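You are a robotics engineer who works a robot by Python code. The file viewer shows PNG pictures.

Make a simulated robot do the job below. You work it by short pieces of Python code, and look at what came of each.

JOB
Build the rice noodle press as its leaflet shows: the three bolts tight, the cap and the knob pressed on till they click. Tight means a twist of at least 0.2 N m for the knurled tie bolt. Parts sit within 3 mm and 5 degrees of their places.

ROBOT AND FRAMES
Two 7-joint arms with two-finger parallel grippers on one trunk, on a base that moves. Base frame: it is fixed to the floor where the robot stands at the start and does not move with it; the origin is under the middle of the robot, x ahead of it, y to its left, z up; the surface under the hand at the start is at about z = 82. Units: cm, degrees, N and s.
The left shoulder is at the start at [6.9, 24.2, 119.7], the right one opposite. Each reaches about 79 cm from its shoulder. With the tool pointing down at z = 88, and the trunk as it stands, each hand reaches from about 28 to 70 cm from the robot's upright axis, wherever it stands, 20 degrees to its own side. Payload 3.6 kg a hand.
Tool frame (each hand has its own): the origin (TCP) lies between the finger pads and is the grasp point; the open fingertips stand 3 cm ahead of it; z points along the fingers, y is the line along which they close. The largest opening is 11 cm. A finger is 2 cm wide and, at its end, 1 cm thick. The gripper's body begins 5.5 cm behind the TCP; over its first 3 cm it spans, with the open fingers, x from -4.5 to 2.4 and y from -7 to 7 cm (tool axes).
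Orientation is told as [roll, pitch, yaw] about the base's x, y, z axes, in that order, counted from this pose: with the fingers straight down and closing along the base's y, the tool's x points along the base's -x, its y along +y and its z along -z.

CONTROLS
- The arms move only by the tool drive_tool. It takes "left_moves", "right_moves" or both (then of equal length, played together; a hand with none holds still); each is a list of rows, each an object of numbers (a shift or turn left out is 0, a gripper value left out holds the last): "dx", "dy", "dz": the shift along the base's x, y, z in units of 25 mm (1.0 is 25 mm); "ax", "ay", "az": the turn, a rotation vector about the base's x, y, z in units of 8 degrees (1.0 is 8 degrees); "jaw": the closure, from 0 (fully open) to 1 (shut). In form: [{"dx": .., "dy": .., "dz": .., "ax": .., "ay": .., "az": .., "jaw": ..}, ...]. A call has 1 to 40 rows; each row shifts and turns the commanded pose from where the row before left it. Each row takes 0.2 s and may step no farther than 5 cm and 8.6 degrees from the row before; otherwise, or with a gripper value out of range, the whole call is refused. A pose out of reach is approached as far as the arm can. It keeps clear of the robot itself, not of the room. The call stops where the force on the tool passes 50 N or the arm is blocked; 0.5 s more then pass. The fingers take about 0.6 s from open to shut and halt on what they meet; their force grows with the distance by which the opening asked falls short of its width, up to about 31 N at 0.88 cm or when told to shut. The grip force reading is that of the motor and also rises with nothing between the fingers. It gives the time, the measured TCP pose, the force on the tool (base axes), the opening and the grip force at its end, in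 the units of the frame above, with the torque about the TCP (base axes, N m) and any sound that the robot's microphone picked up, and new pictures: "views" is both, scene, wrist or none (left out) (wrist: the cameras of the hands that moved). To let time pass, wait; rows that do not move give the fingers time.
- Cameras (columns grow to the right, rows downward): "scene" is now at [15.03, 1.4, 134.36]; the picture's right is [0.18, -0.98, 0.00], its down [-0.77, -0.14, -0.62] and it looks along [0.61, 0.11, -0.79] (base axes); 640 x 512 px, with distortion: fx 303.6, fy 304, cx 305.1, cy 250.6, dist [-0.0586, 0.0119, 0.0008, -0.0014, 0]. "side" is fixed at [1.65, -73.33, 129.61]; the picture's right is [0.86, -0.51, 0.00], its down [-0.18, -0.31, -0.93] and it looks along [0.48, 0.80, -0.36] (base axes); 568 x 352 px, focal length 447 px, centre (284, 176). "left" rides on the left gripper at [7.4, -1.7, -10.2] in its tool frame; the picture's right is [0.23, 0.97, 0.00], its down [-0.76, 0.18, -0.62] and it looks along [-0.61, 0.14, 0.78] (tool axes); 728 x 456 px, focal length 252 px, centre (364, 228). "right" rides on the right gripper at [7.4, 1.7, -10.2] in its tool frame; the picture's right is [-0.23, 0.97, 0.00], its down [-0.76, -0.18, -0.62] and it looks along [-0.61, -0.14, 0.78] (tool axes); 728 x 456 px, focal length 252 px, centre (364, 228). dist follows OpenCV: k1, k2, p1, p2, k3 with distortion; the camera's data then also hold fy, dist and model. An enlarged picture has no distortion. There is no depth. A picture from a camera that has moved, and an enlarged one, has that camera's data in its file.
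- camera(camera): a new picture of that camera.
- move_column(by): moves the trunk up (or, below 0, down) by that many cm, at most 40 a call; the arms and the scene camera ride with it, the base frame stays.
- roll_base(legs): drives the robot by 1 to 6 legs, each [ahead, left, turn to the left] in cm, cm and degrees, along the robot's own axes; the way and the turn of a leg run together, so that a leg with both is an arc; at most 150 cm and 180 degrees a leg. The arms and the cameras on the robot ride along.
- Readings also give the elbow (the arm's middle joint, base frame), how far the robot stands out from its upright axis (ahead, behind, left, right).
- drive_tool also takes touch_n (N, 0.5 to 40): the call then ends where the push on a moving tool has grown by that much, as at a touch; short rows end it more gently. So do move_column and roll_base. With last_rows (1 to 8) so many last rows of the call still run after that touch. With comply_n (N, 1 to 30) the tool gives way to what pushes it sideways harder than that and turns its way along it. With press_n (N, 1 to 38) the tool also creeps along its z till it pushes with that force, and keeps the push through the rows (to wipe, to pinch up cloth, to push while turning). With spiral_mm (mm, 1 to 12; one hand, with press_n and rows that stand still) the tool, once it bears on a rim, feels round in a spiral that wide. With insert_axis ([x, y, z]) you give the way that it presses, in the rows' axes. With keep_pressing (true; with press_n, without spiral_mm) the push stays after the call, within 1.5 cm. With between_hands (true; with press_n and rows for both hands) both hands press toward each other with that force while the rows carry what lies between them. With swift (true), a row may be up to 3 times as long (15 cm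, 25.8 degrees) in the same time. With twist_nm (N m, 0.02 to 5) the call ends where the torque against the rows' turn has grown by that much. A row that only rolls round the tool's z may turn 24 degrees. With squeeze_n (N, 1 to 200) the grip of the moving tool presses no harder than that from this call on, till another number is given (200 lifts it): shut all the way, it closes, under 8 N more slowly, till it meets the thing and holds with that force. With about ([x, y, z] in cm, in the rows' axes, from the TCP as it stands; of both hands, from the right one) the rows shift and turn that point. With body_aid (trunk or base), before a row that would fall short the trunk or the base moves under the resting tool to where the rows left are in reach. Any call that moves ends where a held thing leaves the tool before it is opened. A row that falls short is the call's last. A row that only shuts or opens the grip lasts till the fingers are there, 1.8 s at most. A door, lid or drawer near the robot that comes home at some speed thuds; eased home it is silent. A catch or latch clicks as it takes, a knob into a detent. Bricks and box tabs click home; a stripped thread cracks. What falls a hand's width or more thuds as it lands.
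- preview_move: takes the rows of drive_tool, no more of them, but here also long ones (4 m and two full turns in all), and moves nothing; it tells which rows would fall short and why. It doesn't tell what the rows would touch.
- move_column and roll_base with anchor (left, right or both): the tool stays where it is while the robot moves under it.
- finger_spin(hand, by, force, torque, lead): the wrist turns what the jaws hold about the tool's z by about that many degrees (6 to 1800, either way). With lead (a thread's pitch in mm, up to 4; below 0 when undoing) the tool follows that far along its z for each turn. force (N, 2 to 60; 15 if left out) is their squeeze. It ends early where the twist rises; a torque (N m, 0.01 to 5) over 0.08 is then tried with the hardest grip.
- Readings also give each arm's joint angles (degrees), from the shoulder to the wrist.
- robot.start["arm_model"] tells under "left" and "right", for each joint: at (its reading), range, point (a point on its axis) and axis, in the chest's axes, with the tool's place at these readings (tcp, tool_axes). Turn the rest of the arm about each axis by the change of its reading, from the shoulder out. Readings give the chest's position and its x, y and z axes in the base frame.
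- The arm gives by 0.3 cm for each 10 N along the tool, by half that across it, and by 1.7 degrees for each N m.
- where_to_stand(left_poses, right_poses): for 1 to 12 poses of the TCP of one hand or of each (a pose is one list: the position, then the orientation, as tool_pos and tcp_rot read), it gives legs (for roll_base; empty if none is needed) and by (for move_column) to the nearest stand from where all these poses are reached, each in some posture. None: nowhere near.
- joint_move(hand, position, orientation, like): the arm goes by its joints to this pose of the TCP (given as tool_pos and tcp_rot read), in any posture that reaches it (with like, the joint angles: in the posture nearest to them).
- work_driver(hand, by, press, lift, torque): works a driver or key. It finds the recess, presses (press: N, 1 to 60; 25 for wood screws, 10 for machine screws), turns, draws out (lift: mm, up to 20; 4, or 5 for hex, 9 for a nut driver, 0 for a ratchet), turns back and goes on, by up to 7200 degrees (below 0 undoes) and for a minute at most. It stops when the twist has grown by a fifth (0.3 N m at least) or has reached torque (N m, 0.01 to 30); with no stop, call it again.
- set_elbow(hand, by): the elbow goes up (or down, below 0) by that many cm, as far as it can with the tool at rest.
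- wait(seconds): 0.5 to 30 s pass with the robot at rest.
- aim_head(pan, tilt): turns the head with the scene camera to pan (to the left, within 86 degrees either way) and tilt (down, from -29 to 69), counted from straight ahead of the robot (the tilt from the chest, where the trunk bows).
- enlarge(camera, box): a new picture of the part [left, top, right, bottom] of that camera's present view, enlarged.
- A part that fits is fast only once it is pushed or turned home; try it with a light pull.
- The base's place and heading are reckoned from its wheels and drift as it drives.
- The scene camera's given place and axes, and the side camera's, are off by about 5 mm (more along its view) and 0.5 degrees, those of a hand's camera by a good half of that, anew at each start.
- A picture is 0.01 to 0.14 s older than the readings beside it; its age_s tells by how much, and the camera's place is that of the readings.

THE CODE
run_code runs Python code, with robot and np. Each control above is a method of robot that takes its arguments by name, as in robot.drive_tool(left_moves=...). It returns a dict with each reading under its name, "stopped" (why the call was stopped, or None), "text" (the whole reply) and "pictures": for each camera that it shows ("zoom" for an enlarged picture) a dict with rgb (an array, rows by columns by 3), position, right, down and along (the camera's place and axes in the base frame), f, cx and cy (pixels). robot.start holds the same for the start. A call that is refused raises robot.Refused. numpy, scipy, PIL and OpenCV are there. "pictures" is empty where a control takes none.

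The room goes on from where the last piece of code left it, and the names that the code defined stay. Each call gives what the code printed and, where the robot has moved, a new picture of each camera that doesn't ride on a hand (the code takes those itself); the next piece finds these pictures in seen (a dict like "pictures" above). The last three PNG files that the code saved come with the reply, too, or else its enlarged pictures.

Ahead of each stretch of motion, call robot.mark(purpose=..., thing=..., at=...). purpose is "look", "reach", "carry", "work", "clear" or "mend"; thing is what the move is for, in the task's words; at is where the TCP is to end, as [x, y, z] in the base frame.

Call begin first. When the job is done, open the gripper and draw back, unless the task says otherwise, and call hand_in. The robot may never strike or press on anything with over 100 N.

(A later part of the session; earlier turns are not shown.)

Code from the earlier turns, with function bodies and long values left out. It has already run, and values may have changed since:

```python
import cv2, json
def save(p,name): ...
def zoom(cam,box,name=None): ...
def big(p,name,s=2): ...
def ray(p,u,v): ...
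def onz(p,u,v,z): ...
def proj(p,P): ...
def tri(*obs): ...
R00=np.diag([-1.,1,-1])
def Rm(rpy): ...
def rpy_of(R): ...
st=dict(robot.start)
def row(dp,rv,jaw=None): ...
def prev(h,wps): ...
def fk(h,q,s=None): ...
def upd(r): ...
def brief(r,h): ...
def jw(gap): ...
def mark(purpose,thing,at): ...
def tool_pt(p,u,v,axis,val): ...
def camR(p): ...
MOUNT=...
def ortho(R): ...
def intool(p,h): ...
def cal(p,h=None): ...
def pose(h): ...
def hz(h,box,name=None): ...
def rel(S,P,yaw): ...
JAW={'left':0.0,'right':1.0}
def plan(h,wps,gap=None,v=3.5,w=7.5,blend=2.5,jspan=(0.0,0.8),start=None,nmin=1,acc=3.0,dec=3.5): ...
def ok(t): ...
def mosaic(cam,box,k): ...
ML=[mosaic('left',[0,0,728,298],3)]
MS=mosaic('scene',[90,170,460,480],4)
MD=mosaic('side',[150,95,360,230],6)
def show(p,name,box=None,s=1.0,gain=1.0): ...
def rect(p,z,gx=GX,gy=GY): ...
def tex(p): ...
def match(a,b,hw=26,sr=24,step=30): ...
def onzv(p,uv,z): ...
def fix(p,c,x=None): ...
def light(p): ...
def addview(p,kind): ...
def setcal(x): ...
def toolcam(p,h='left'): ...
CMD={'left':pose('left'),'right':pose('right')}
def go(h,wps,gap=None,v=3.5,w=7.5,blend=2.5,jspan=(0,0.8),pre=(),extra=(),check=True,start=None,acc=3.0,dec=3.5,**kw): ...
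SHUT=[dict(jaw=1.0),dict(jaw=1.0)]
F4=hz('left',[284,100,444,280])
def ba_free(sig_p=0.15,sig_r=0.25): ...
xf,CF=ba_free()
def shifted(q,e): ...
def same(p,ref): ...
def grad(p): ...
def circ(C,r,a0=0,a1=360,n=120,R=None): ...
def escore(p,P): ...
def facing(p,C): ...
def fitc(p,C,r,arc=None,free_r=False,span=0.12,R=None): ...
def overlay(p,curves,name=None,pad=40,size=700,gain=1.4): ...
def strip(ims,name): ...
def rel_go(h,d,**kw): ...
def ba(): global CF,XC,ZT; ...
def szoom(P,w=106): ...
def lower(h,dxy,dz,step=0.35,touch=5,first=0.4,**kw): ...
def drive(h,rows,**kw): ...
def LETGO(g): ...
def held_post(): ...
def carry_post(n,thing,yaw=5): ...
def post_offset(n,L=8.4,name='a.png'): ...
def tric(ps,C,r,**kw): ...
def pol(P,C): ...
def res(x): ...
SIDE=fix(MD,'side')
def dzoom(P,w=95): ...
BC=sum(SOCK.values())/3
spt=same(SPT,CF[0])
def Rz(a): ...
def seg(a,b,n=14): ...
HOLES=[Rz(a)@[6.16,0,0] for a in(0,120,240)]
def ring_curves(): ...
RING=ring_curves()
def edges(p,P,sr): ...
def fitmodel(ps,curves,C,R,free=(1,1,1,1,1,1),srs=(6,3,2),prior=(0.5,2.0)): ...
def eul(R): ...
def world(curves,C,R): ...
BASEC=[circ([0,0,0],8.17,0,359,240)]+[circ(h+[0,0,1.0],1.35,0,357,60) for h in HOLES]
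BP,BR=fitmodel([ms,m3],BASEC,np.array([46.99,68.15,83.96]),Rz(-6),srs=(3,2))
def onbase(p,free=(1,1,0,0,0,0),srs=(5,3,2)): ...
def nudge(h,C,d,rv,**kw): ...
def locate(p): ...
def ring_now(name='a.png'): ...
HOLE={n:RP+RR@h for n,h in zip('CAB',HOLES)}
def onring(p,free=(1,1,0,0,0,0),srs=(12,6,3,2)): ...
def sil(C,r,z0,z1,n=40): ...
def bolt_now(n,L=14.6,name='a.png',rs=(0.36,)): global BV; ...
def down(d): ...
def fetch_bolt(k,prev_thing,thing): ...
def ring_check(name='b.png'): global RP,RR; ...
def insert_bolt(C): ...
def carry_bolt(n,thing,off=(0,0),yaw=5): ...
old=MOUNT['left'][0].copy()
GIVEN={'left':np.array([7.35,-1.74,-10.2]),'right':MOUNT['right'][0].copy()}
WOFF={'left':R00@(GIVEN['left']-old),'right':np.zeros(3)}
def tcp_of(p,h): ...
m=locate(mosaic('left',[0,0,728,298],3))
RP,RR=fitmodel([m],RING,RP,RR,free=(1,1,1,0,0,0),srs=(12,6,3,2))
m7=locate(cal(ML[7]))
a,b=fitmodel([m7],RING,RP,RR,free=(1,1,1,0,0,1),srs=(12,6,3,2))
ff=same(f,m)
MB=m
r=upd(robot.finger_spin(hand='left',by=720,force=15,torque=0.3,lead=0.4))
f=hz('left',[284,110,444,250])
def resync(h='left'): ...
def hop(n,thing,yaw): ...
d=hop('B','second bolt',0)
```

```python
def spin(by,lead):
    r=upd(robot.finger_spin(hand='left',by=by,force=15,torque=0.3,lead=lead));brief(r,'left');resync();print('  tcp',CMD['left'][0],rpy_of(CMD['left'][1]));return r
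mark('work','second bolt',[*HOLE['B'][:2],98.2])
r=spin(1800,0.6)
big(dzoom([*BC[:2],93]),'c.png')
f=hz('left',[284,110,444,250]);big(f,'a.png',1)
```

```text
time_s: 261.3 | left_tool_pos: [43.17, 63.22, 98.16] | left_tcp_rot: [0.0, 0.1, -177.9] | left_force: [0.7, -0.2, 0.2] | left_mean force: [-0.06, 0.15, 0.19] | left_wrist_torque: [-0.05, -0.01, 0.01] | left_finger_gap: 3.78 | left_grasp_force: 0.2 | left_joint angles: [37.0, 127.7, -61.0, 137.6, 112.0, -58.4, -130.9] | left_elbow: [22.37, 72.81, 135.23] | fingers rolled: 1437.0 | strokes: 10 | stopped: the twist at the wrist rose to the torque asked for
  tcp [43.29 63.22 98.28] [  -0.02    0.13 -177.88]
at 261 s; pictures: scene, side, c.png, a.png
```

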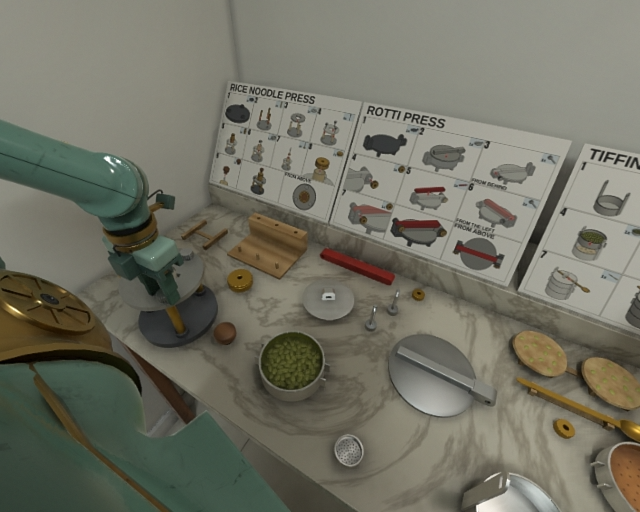

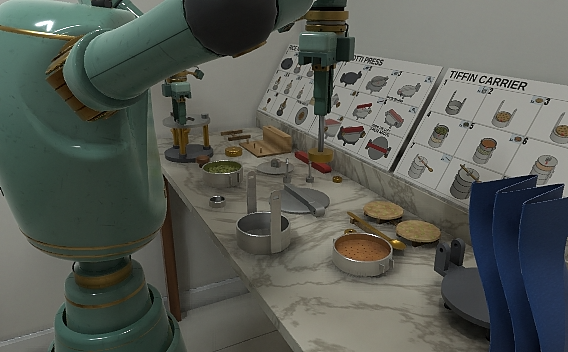

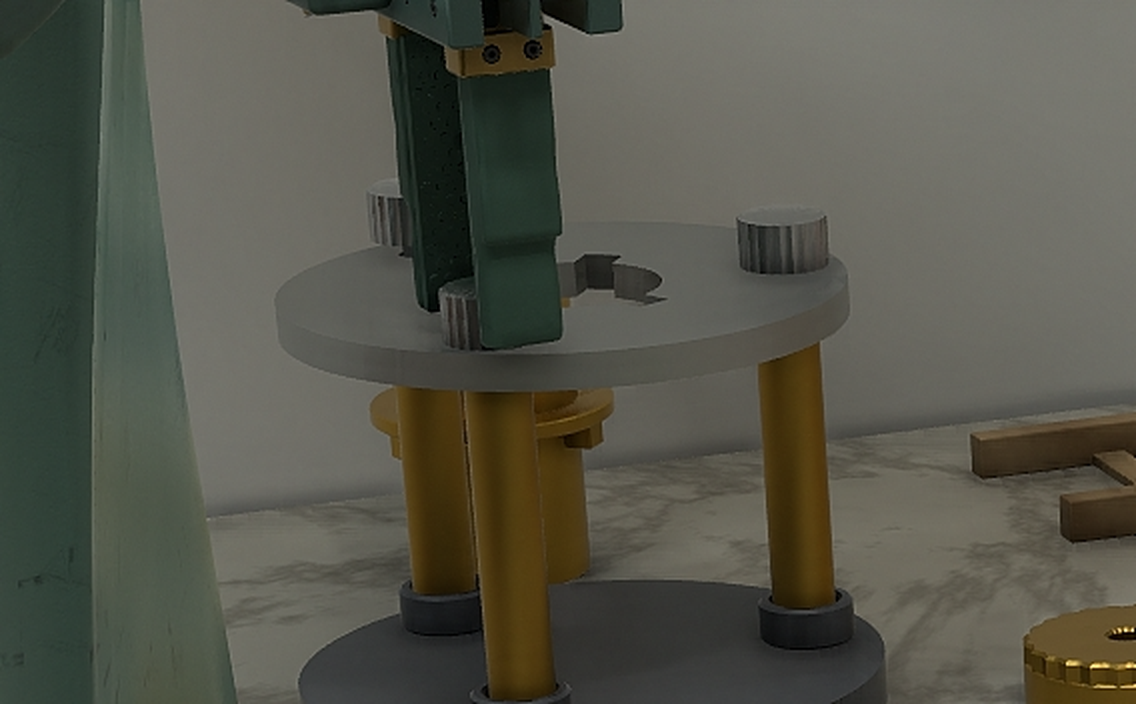

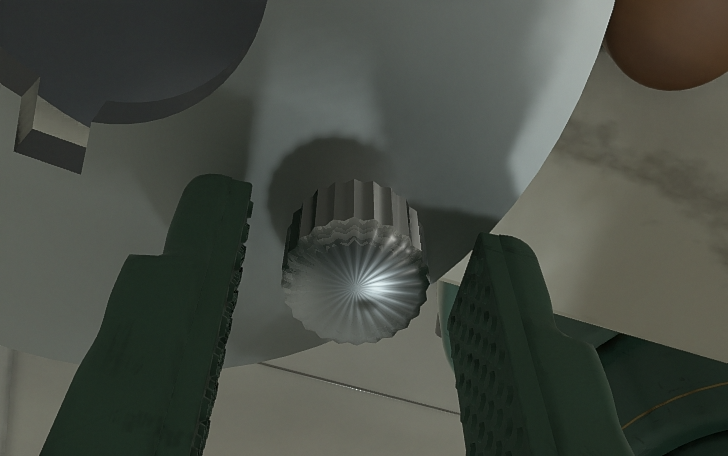

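```python
d=hop('A','first bolt',170);print(d)
if np.linalg.norm(d[:2])<0.16:
    mark('work','first bolt',[*HOLE['A'][:2],98.2])
    r=spin(1800,0.6)
    big(dzoom([*BC[:2],93]),'c.png')
    f=hz('left',[284,110,444,250]);big(f,'b.png',1)
```

```text
time_s: 264.0 | left_tool_pos: [44.27, 73.66, 98.38] | left_tcp_rot: [0.3, 0.0, 169.8] | left_force: [-0.6, -0.2, -0.1] | left_wrist_torque: [-0.02, 0.0, 0.02] | left_finger_gap: 4.22 | left_grasp_force: 0.1 | left_joint angles: [51.7, 126.0, -74.2, 118.3, 122.3, -68.3, -164.9] | left_elbow: [19.4, 73.84, 131.77] | left joints allow a turn about the tool's z of: [10.0, -360.0]
  tcp [44.36 73.74 98.35] [  0.28   0.05 169.76] err [-0.17 -0.02 -0.15] [-0.28 -0.   -0.24]
  fit n 334 med 0.42
  shift [-0.01 -0.12 -0.03]
tcp in map [44.35 73.62 98.32] hole [44.52 73.77 94.87]
[ 0.17  0.16 -1.15]
at 264 s; pictures: scene, side, a.png
```

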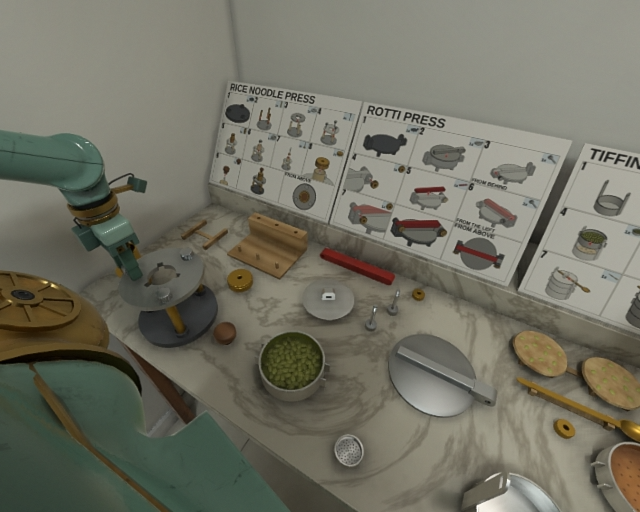

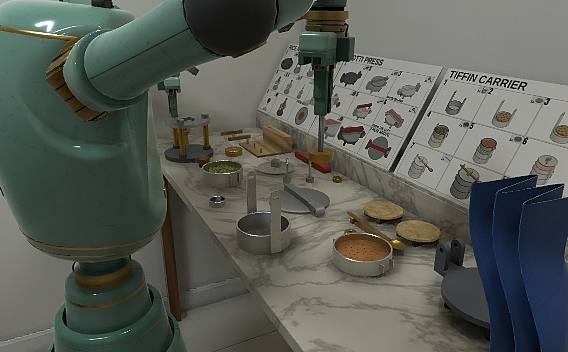

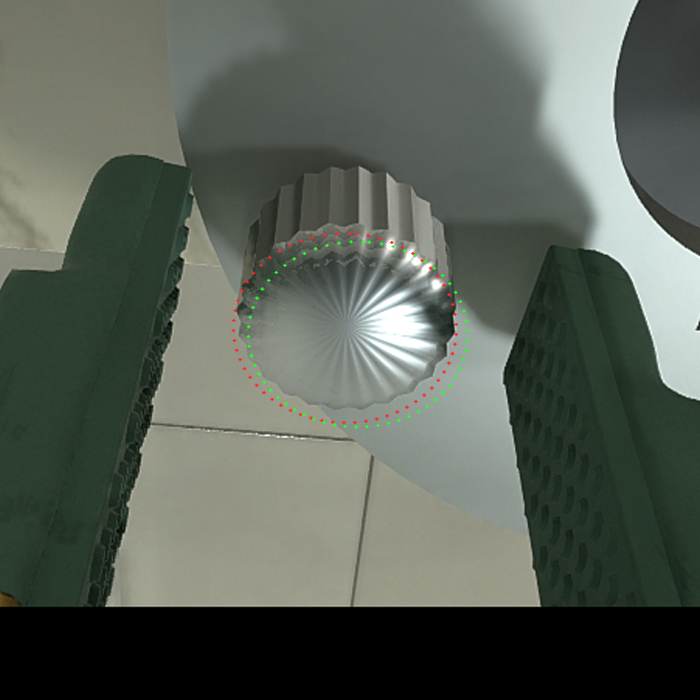

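```python
drive('left',[row([0.15,0.12,0.1],[0,0,0])])
m=onring(mosaic('left',[180,20,560,260],3),free=(1,1,1,0,0,0));d=HOLE['A']-(m['tp']+m['tR']@[0,0,2.3]);print(m['tp'],d)
if np.linalg.norm(d[:2])<0.14:
    mark('work','first bolt',[*HOLE['A'][:2],98.2])
    r=spin(1800,0.6)
    big(dzoom([*BC[:2],93]),'c.png')
    f=hz('left',[284,110,444,250]);big(f,'b.png',1)
```

```text
time_s: 264.5 | left_tool_pos: [44.41, 73.98, 98.35] | left_tcp_rot: [0.3, 0.0, 169.9] | left_force: [0.1, -0.2, 0.0] | left_wrist_torque: [-0.01, 0.04, 0.0] | left_finger_gap: 4.22 | left_grasp_force: 0.0 | left_joint angles: [51.7, 125.9, -73.8, 117.8, 122.9, -68.8, -165.1] | left_elbow: [19.4, 73.84, 131.77] | left joints allow a turn about the tool's z of: [10.0, -360.0]
  tcp [44.65 73.89 98.58] [  0.1   -0.05 169.87] err [-0.03  0.01 -0.02] [-0.09  0.06 -0.13]
  fit n 329 med 0.25
  shift [-0.1  -0.13 -0.05]
[44.55 73.76 98.53] [-0.02  0.01 -1.35]
time_s: 335.7 | left_tool_pos: [44.49, 73.82, 98.06] | left_tcp_rot: [0.0, -0.2, -22.3] | left_force: [-0.5, -0.7, 1.0] | left_mean force: [-0.57, -0.01, 0.29] | left_wrist_torque: [0.0, 0.01, -0.01] | left_finger_gap: 3.79 | left_grasp_force: 0.1 | left_joint angles: [23.7, 132.3, -65.1, 117.9, 132.8, -45.9, -13.8] | left_elbow: [25.0, 70.26, 138.13] | fingers rolled: 1445.0 | strokes: 12 | stopped: the twist at the wrist rose to the torque asked for
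  tcp [44.76 73.94 98.18] [ -0.02  -0.07 -22.33]
at 336 s; pictures: scene, side, c.png, b.png
```

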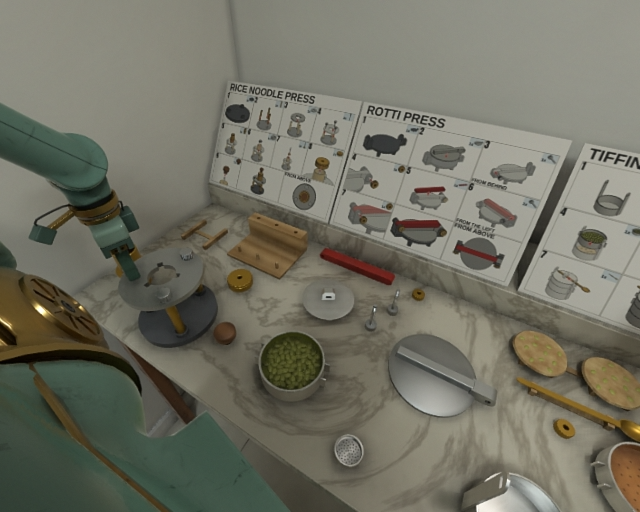

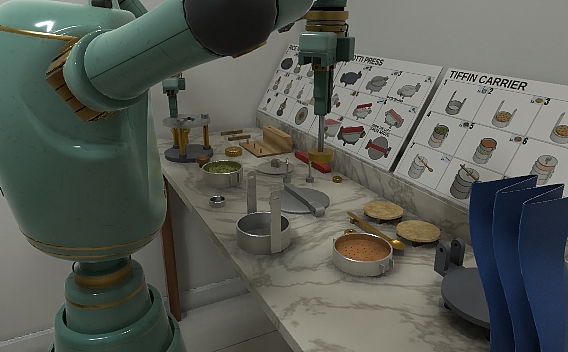

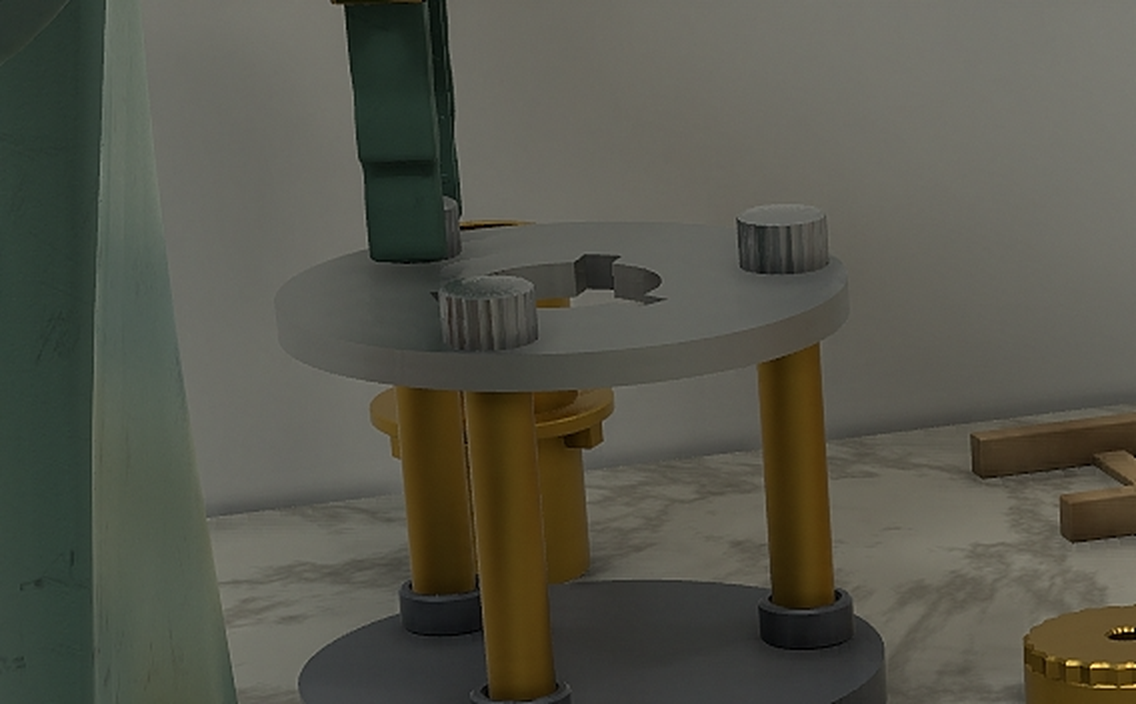

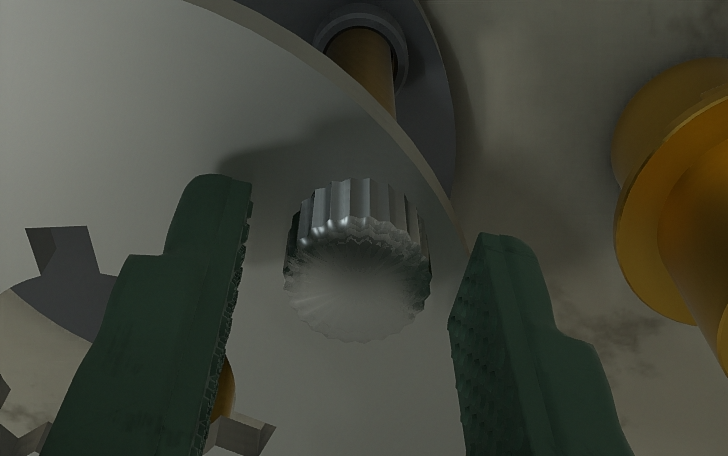

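```python
ms=same(MS,CF[0]);m3=same(ML[3],CF[4]);m0=same(ML[0],CF[1]);f4=same(F4,CF[4]);m7=locate(cal(ML[7]))
C,e=tri((ms,166,318),(m0,1342*1.5,134*1.5),(MB,290*1.5,440*1.5),(m7,1232*1.5,330*1.5));print(C,e)
for r0 in (2.25,2.3):
    X,e,rr=tric([ms,m0,MB,m7],C,r0,free_r=True,span=.25);print(X,e,rr)
BT=X
print('flange',[tric([m0,MB,m3],np.r_[BT[:2],z],3.45,free_r=True,span=.1,arc=(-100,100)) for z in (87.3,)])
md=same(MD,SIDE)
def crop(p,P,w,size=640,gain=1.5):
    u,v=proj(p,P)[0];s=size/w
    return cv2.warpAffine(np.clip(p['rgb']*float(gain),0,255).astype('uint8'),np.array([[s,0,size/2-s*u],[0,s,size/2-s*v]]),(size,size),flags=cv2.INTER_CUBIC)
def view(p,P,wcm,size=640,gain=1.5):
    """virtual upright camera looking at P"""
    a=np.array(P)-p['position'];D=np.linalg.norm(a);a/=D;r=np.cross(a,[0,0,1]);r/=np.linalg.norm(r);d=np.cross(a,r)
    q=dict(position=p['position'],right=r,down=d,along=a,f=size*D/wcm,cx=size/2,cy=size/2)
    K=lambda p:np.array([[p['f'],0,p['cx']],[0,p['f'],p['cy']],[0,0,1]])
    q['rgb']=cv2.warpPerspective(np.clip(p['rgb']*float(gain),0,255).astype('uint8'),K(q)@camR(q).T@camR(p)@np.linalg.inv(K(p)),(size,size),flags=cv2.INTER_CUBIC);return q
V=[view(p,np.r_[BT[:2],87],11) for p in (f4,md,ms,MB,m0,spt)]
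strip([v['rgb'] for v in V[:3]],'a.png');strip([v['rgb'] for v in V[3:]],'b.png')
```

```text
locate 491 [ 0.03  0.05 -0.04  0.07 -0.09  0.05]
[49.43 84.02 92.4 ] [0.26, 0.16, 0.1, 0.19]
[49.44 83.83 92.61] [0.01, 0.0, 0.01, 0.0] [2.275, 2.291, 2.304, 2.307]
[49.44 83.83 92.61] [0.01, 0.0, 0.01, 0.0] [2.274, 2.292, 2.304, 2.307]
flange [(array([49.38, 83.91, 87.57]), [0.07, 0.06, 0.05], [3.702, 3.738, 3.599])]
at 336 s; pictures: a.png, b.png
```

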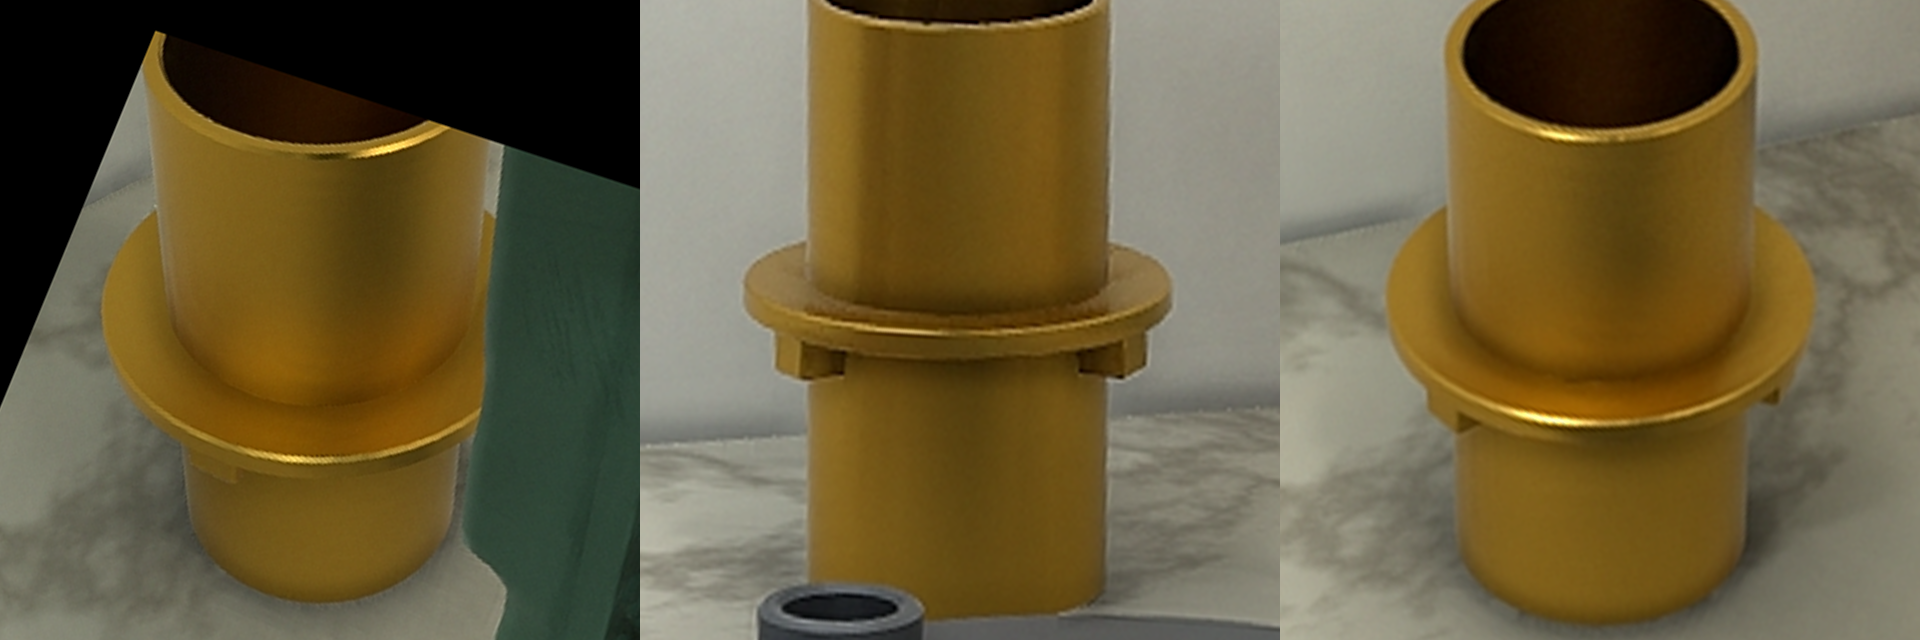

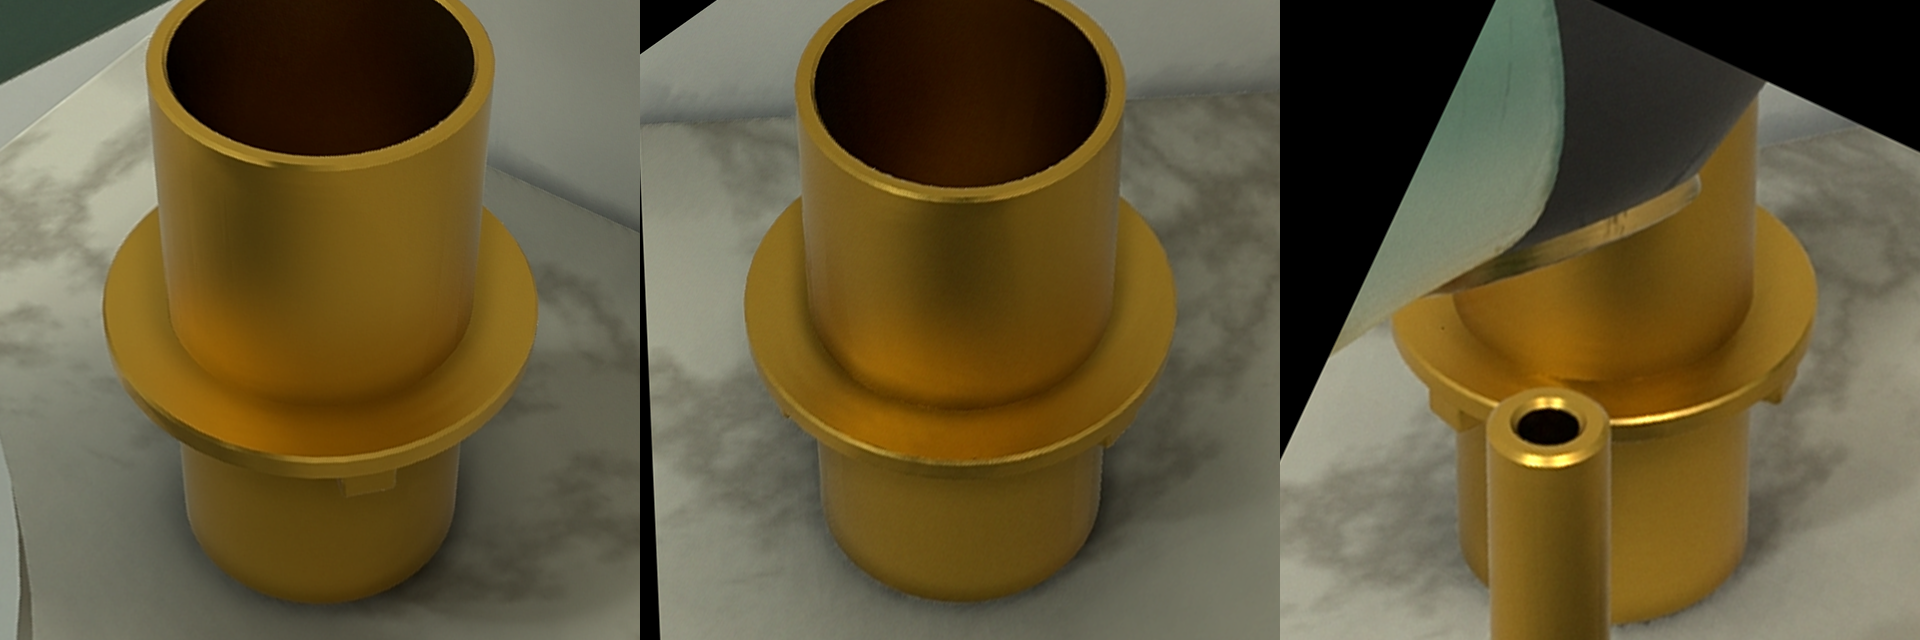

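```python
def oncyl(p,u,v,C,r):
    o,d=ray(p,u,v);q=o[:2]-C[:2];a=d[:2]@d[:2];b=q@d[:2];t=(-b-np.sqrt(b*b-a*(q@q-r*r)))/a;P=o+t*d;return pol(P,C)[1],round(float(P[2]),2)
for r0 in (3.45,3.55):
    print(r0,[oncyl(V[3],*uv,BT,r0) for uv in((345,496),(396,489))],[oncyl(V[0],*uv,BT,r0) for uv in((236,484),)],[oncyl(V[1],u-640,v,BT,r0) for u,v in((778,372),(801,379),(1122,378),(1146,369))],[oncyl(V[2],u-1280,v,BT,r0) for u,v in((1429,410),(1458,432),(1777,401))])
print('notches',eul(RR)[2]+np.array([60,180,300])-360)
for yaw in (60,75,87,-60,-93):
    print(yaw,prev('left',[([44.7,74,102],[0,0,-22]),([49.4,83.8,100],[0,0,yaw]),([49.4,83.8,92],[0,0,yaw]),([49.4,83.8,108],[0,0,yaw]),([47,68,108],[0,0,yaw-18]),([47,68,99],[0,0,yaw-18])]))
```

```text
3.45 [(-50.9, 86.49), (-36.7, 86.42)] [(-156.2, 86.5)] [(-170.8, 86.48), (-158.3, 86.53), (-53.8, 86.53), (-39.8, 86.49)] [(-169.5, 86.53), (-156.2, 86.54), (-52.0, 86.58)]
3.55 [(-51.1, 86.62), (-37.5, 86.56)] [(-155.4, 86.64)] [(-167.5, 86.54), (-156.2, 86.57), (-55.9, 86.57), (-43.5, 86.56)] [(-166.8, 86.68), (-154.6, 86.66), (-55.0, 86.75)]
notches [-306.41 -186.41  -66.41]
60 every row is in reach
75 every row is in reach
87 every row is in reach
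-60 every row is in reach
-93 every row is in reach
at 336 s; pictures: scene, side
```

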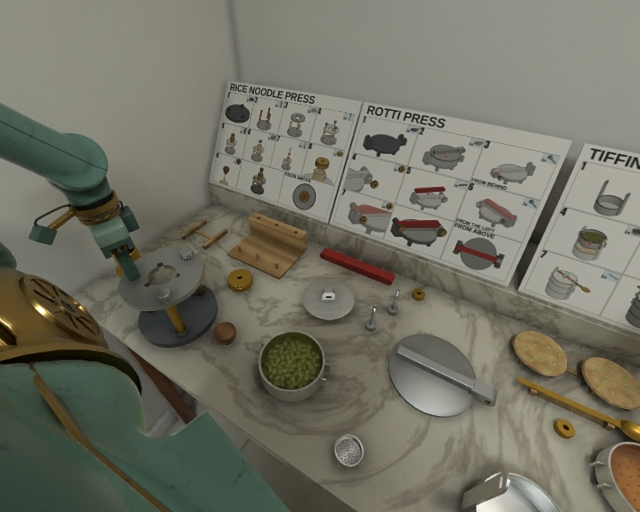

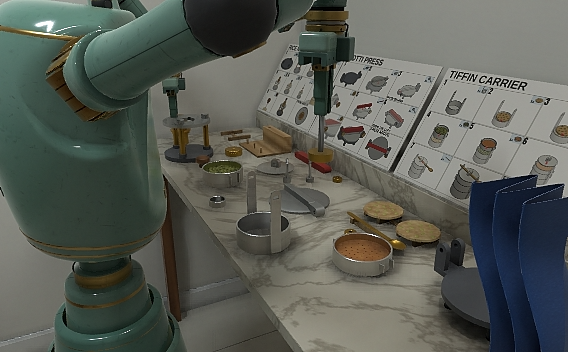

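```python
p0=CMD['left'][0];G=np.r_[BT[:2]+[0.1,0.05],92.0]
mark('reach','barrel',G)
r=go('left',[([p0[0],p0[1],102.5],None),([G[0],G[1],101.5],[0,0,8]),(G,[0,0,8])],gap=7.2,jspan=(.2,.55),blend=2.2,v=2.8,dec=4)
m=locate(mosaic('left',[0,0,728,298],3));show(m,'a.png',s=2/3)
c,rr=fitc(m,BT,2.3,free_r=True);print(c,rr,m['tR'].T@(c-m['tp']))
big(dzoom([*BC[:2],93]),'c.png')
```

```text
time_s: 338.6 | left_tool_pos: [49.43, 83.73, 92.13] | left_tcp_rot: [-0.2, -0.1, 8.2] | left_force: [-0.2, -0.3, 0.0] | left_wrist_torque: [0.0, -0.03, 0.0] | left_finger_gap: 7.25 | left_grasp_force: 0.0 | left_joint angles: [22.5, 113.0, -65.2, 87.1, 139.1, -54.8, 3.7] | left_elbow: [29.06, 74.23, 129.6] | left joints allow a turn about the tool's z of: [190.0, -190.0]
  tcp [49.44 83.73 92.04] [-0.25 -0.03  8.19] err [-0.1  -0.15  0.04] [-0.24 -0.07  0.19]
  locate 107 [ 0.05 -0.13  0.1   0.08  0.03  0.05]
[49.45 83.83 92.61] 2.276981685590799 [ 0.01  0.24 -0.48]
at 339 s; pictures: scene, side, a.png, c.png
```

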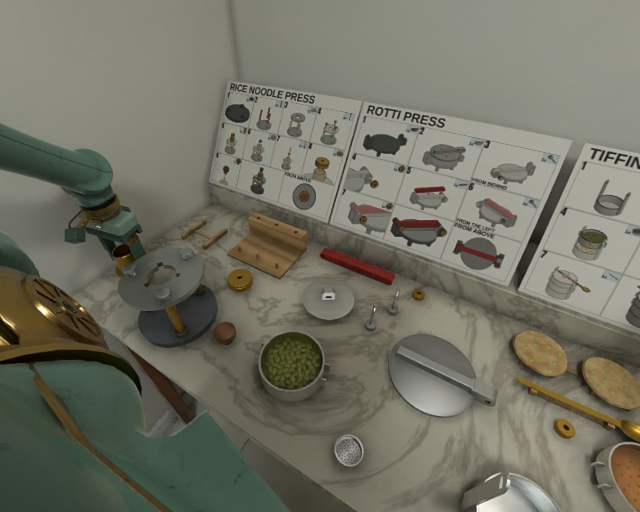

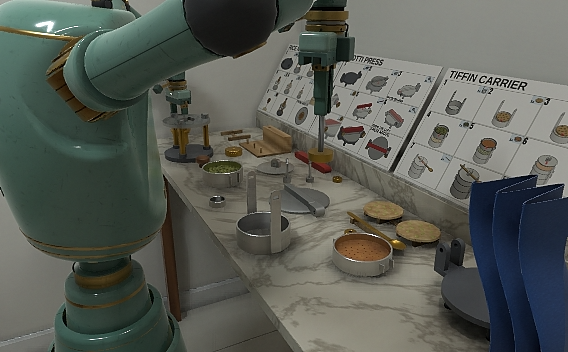

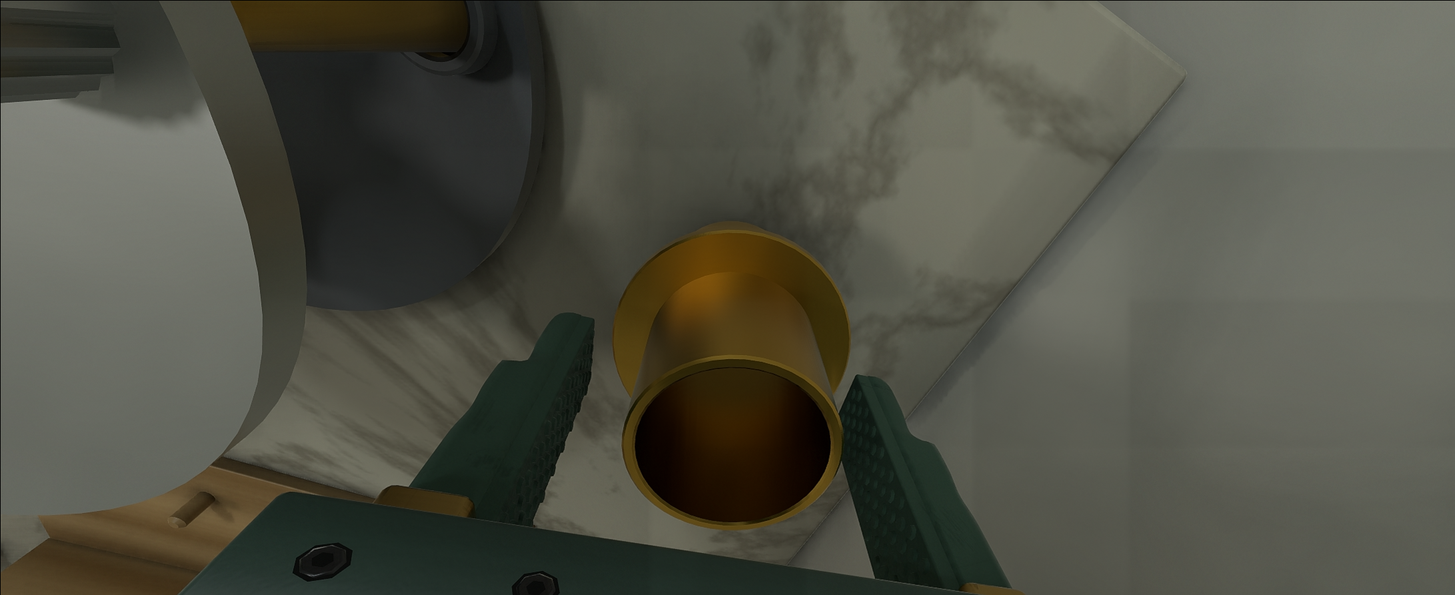

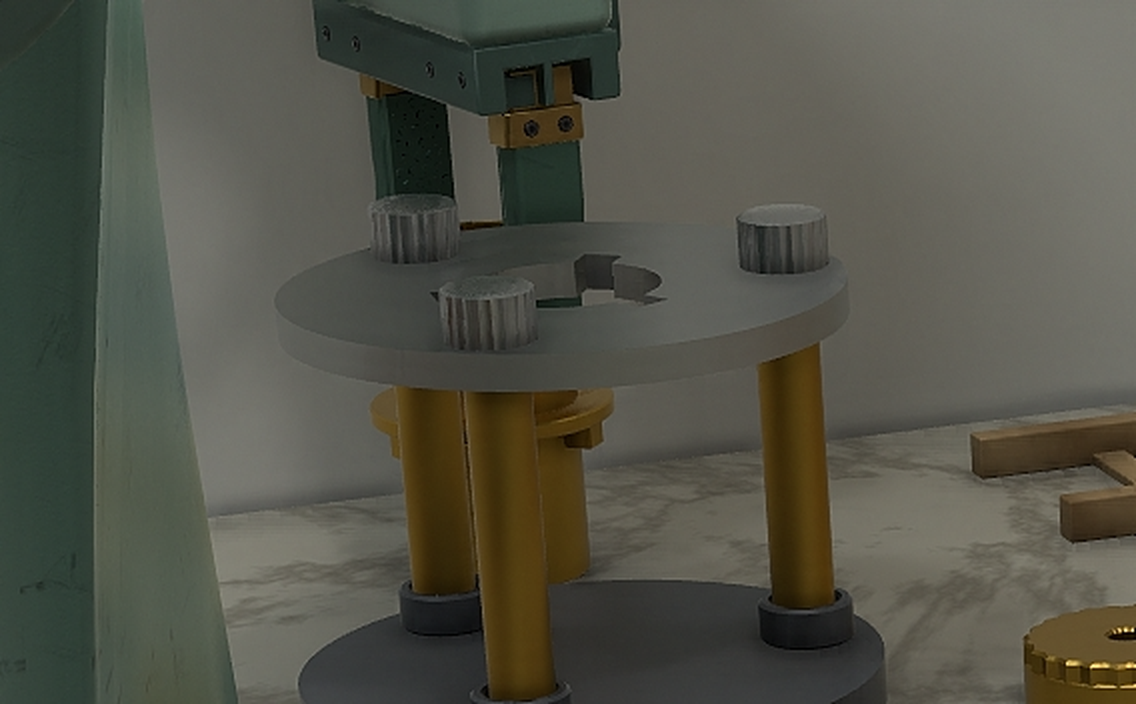

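```python
drive('left',[row([-0.02,0.18,0],[0,0,0],jw(6.2))]+SHUT)
mark('carry','barrel',[*RP[:2],99.8])
p0=CMD['left'][0];T=np.r_[RP[:2]+[0.0,0.1],105.5]
r=go('left',[([p0[0],p0[1],108.5],[0,0,2]),([T[0]+.2,T[1]+1,108.5],[0,0,-14.6]),(T,[0,0,-14.6])],v=2.6,acc=5,dec=5,blend=2.2)
f=mosaic('left',[200,30,540,280],3);show(f,'a.png')
s=szoom([*BC[:2],96],135);big(s,'b.png');dd=dzoom([*BC[:2],98]);big(dd,'c.png')
```

```text
time_s: 339.5 | left_tool_pos: [49.26, 83.96, 92.12] | left_tcp_rot: [-0.2, -0.1, 8.2] | left_force: [-1.9, -1.1, 1.1] | left_mean force: [-0.66, -0.04, 0.67] | left_wrist_torque: [0.03, -0.03, 0.01] | left_finger_gap: 5.11 | left_grasp_force: 31.1 | left_joint angles: [22.7, 112.9, -65.4, 86.6, 139.5, -55.1, 3.2] | left_elbow: [28.88, 74.39, 129.68] | left joints allow a turn about the tool's z of: [190.0, -190.0]
  tcp [49.45 83.98 92.16] [-0.19 -0.08  8.2 ] err [-0.07 -0.08  0.16] [-0.18 -0.11  0.2 ]
time_s: 343.8 | left_tool_pos: [46.52, 68.13, 105.5] | left_tcp_rot: [-0.1, 0.0, -14.2] | left_force: [-1.0, 0.3, -4.2] | left_wrist_torque: [0.04, 0.01, 0.01] | left_finger_gap: 5.11 | left_grasp_force: 30.8 | left_joint angles: [38.7, 132.5, -52.8, 124.1, 134.9, -71.6, 17.8] | left_elbow: [20.99, 71.01, 137.31] | left joints allow a turn about the tool's z of: [250.0, -180.0]
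  tcp [ 46.77  68.28 105.62] [  0.01  -0.14 -14.24] err [-0.22  0.06  0.12] [-0.03 -0.14  0.36]
at 344 s; pictures: scene, side, a.png, b.png, c.png
```

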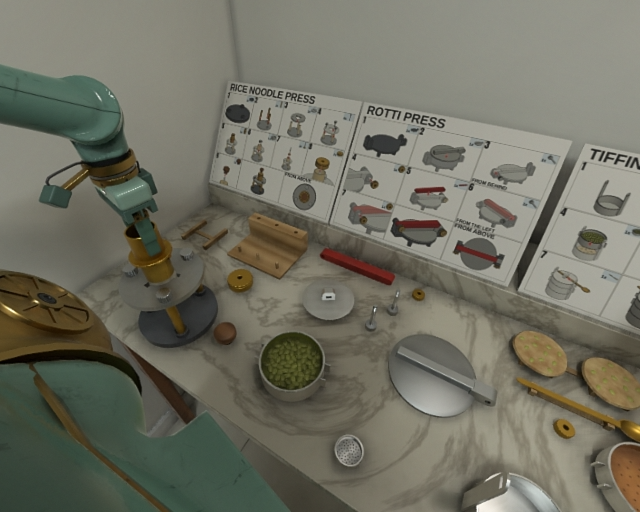

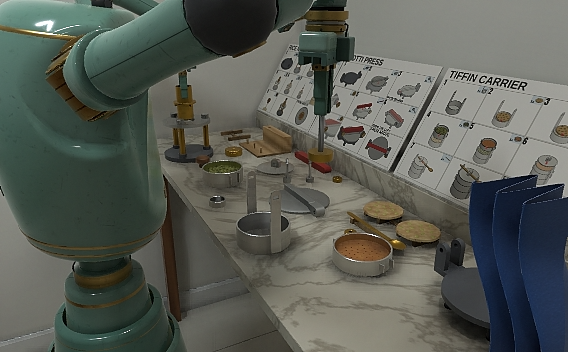

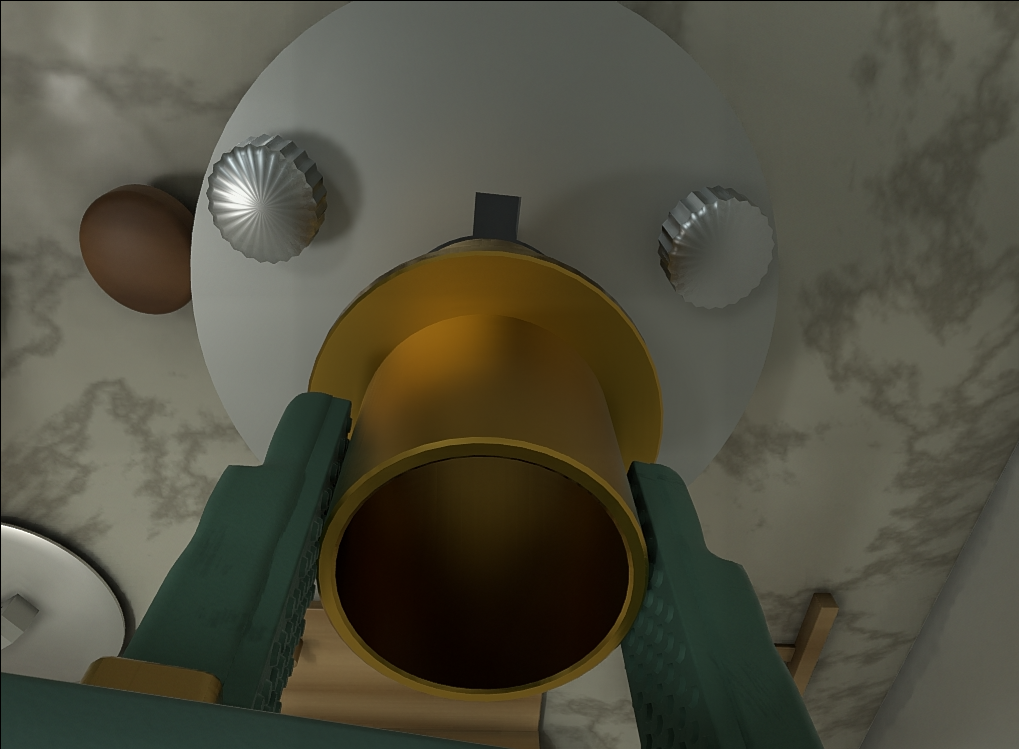

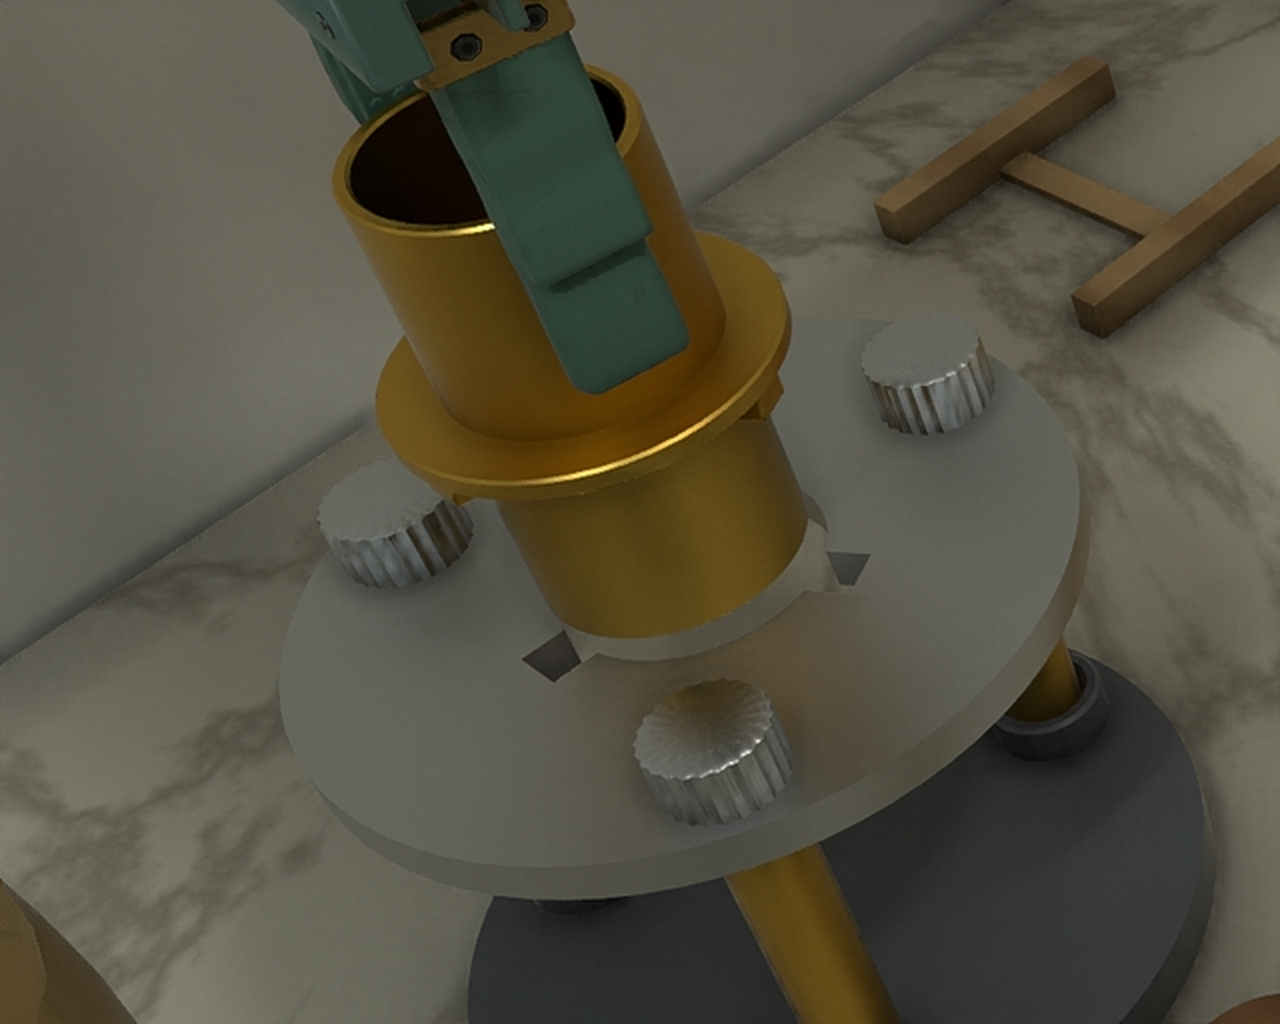

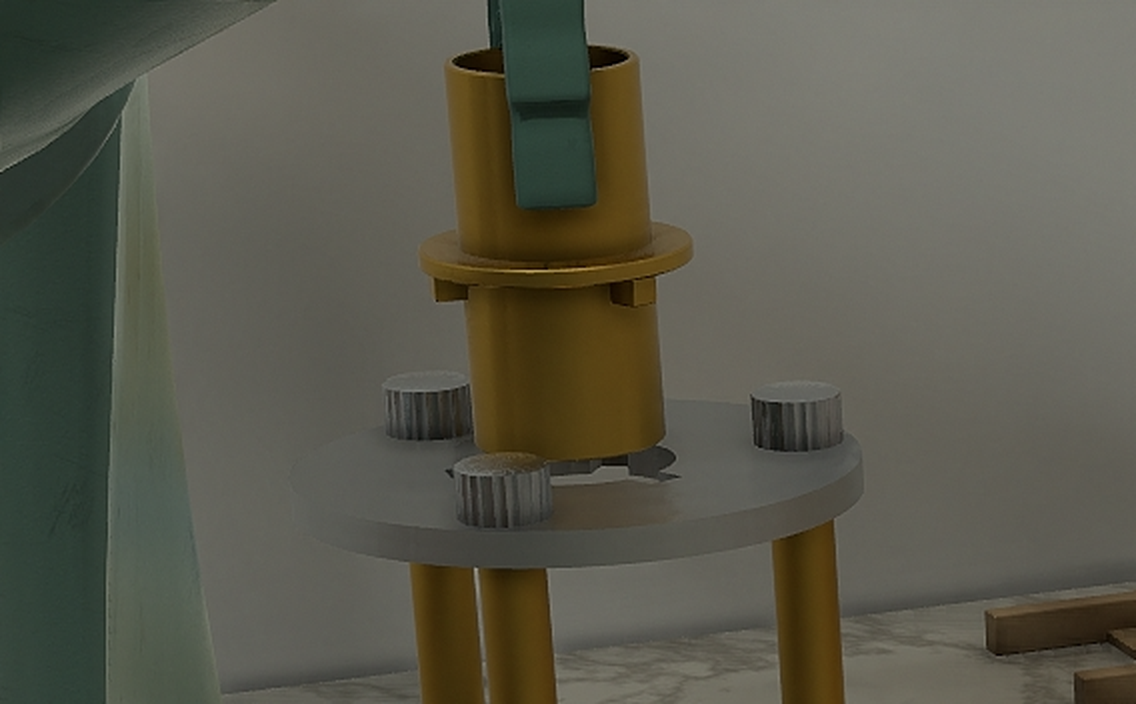

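```python
def scam():
    """scene camera in the map: its given pose, mount error removed"""
    return fix(robot.camera(camera='scene')['pictures']['scene'],'scene')
def barrel_curves(C):
    def cv(p):
        a=facing(p,C);hand='tp' in p
        c=sil(C,2.6,-4.2,-0.4,20)(p)+[circ([0,0,-10.3],2.6,a-(25 if hand else 80),a+(25 if hand else 80),40)]
        c+=[circ([0,0,-5.1],3.7,a+s*75,a+s*115,20) for s in(-1,1)]
        c+=[circ([0,0,-0.08],2.25,a+70,a+290,80)] if hand else sil(C,2.6,-10,-7.8,20)(p)
        return c
    return cv
def barrel_now():
    global BV
    f=onring(mosaic('left',[200,30,540,280],3),free=(1,1,1,0,0,0));s=onring(szoom([*BC[:2],96],135),free=(1,1,1,0,0,0),srs=(8,5,3,2));d=onring(dzoom([*BC[:2],98]),free=(1,0,1,0,0,0),srs=(5,3,2));BV=(f,s,d)
    C=f['tp']+f['tR']@[0,0,-0.48];cv=barrel_curves(C)
    C,R=fitmodel(BV,cv,C,np.eye(3),free=(1,1,1,1,1,0),srs=(6,4,3,2),prior=(.3,.5))
    strip([overlay(p,world(cv(p),C,R)+[circ(RP,2.65)],size=650) for p in BV],'a.png')
    foot=C+R@[0,0,-10.4];print('top',C,'tilt',eul(R),'foot',foot,'to ring',RP-foot,'tcp',f['tp']);return C,R,foot
C,R,foot=barrel_now()
Cl=C+R@[0,0,-6.1]
V=[view(p,Cl+[0,0,-2.5],10,size=900) for p in BV[1:]];strip([v['rgb'] for v in V],'b.png')
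```

```text
fit n 206 med 0.26
  shift [ 0.06 -0.12 -0.16]
  fit n 381 med 0.25
  shift [-0.08  0.01  0.16]
  fit n 277 med 0.49
  shift [-0.    0.   -0.07]
  fit n 403 med 0.48
top [ 46.86  68.16 105.97] tilt [-0.59  0.31 -0.  ] foot [46.8  68.06 95.57] to ring [ 0.19  0.07 -0.71] tcp [ 46.83  68.16 105.46]
at 344 s; pictures: a.png, b.png
```

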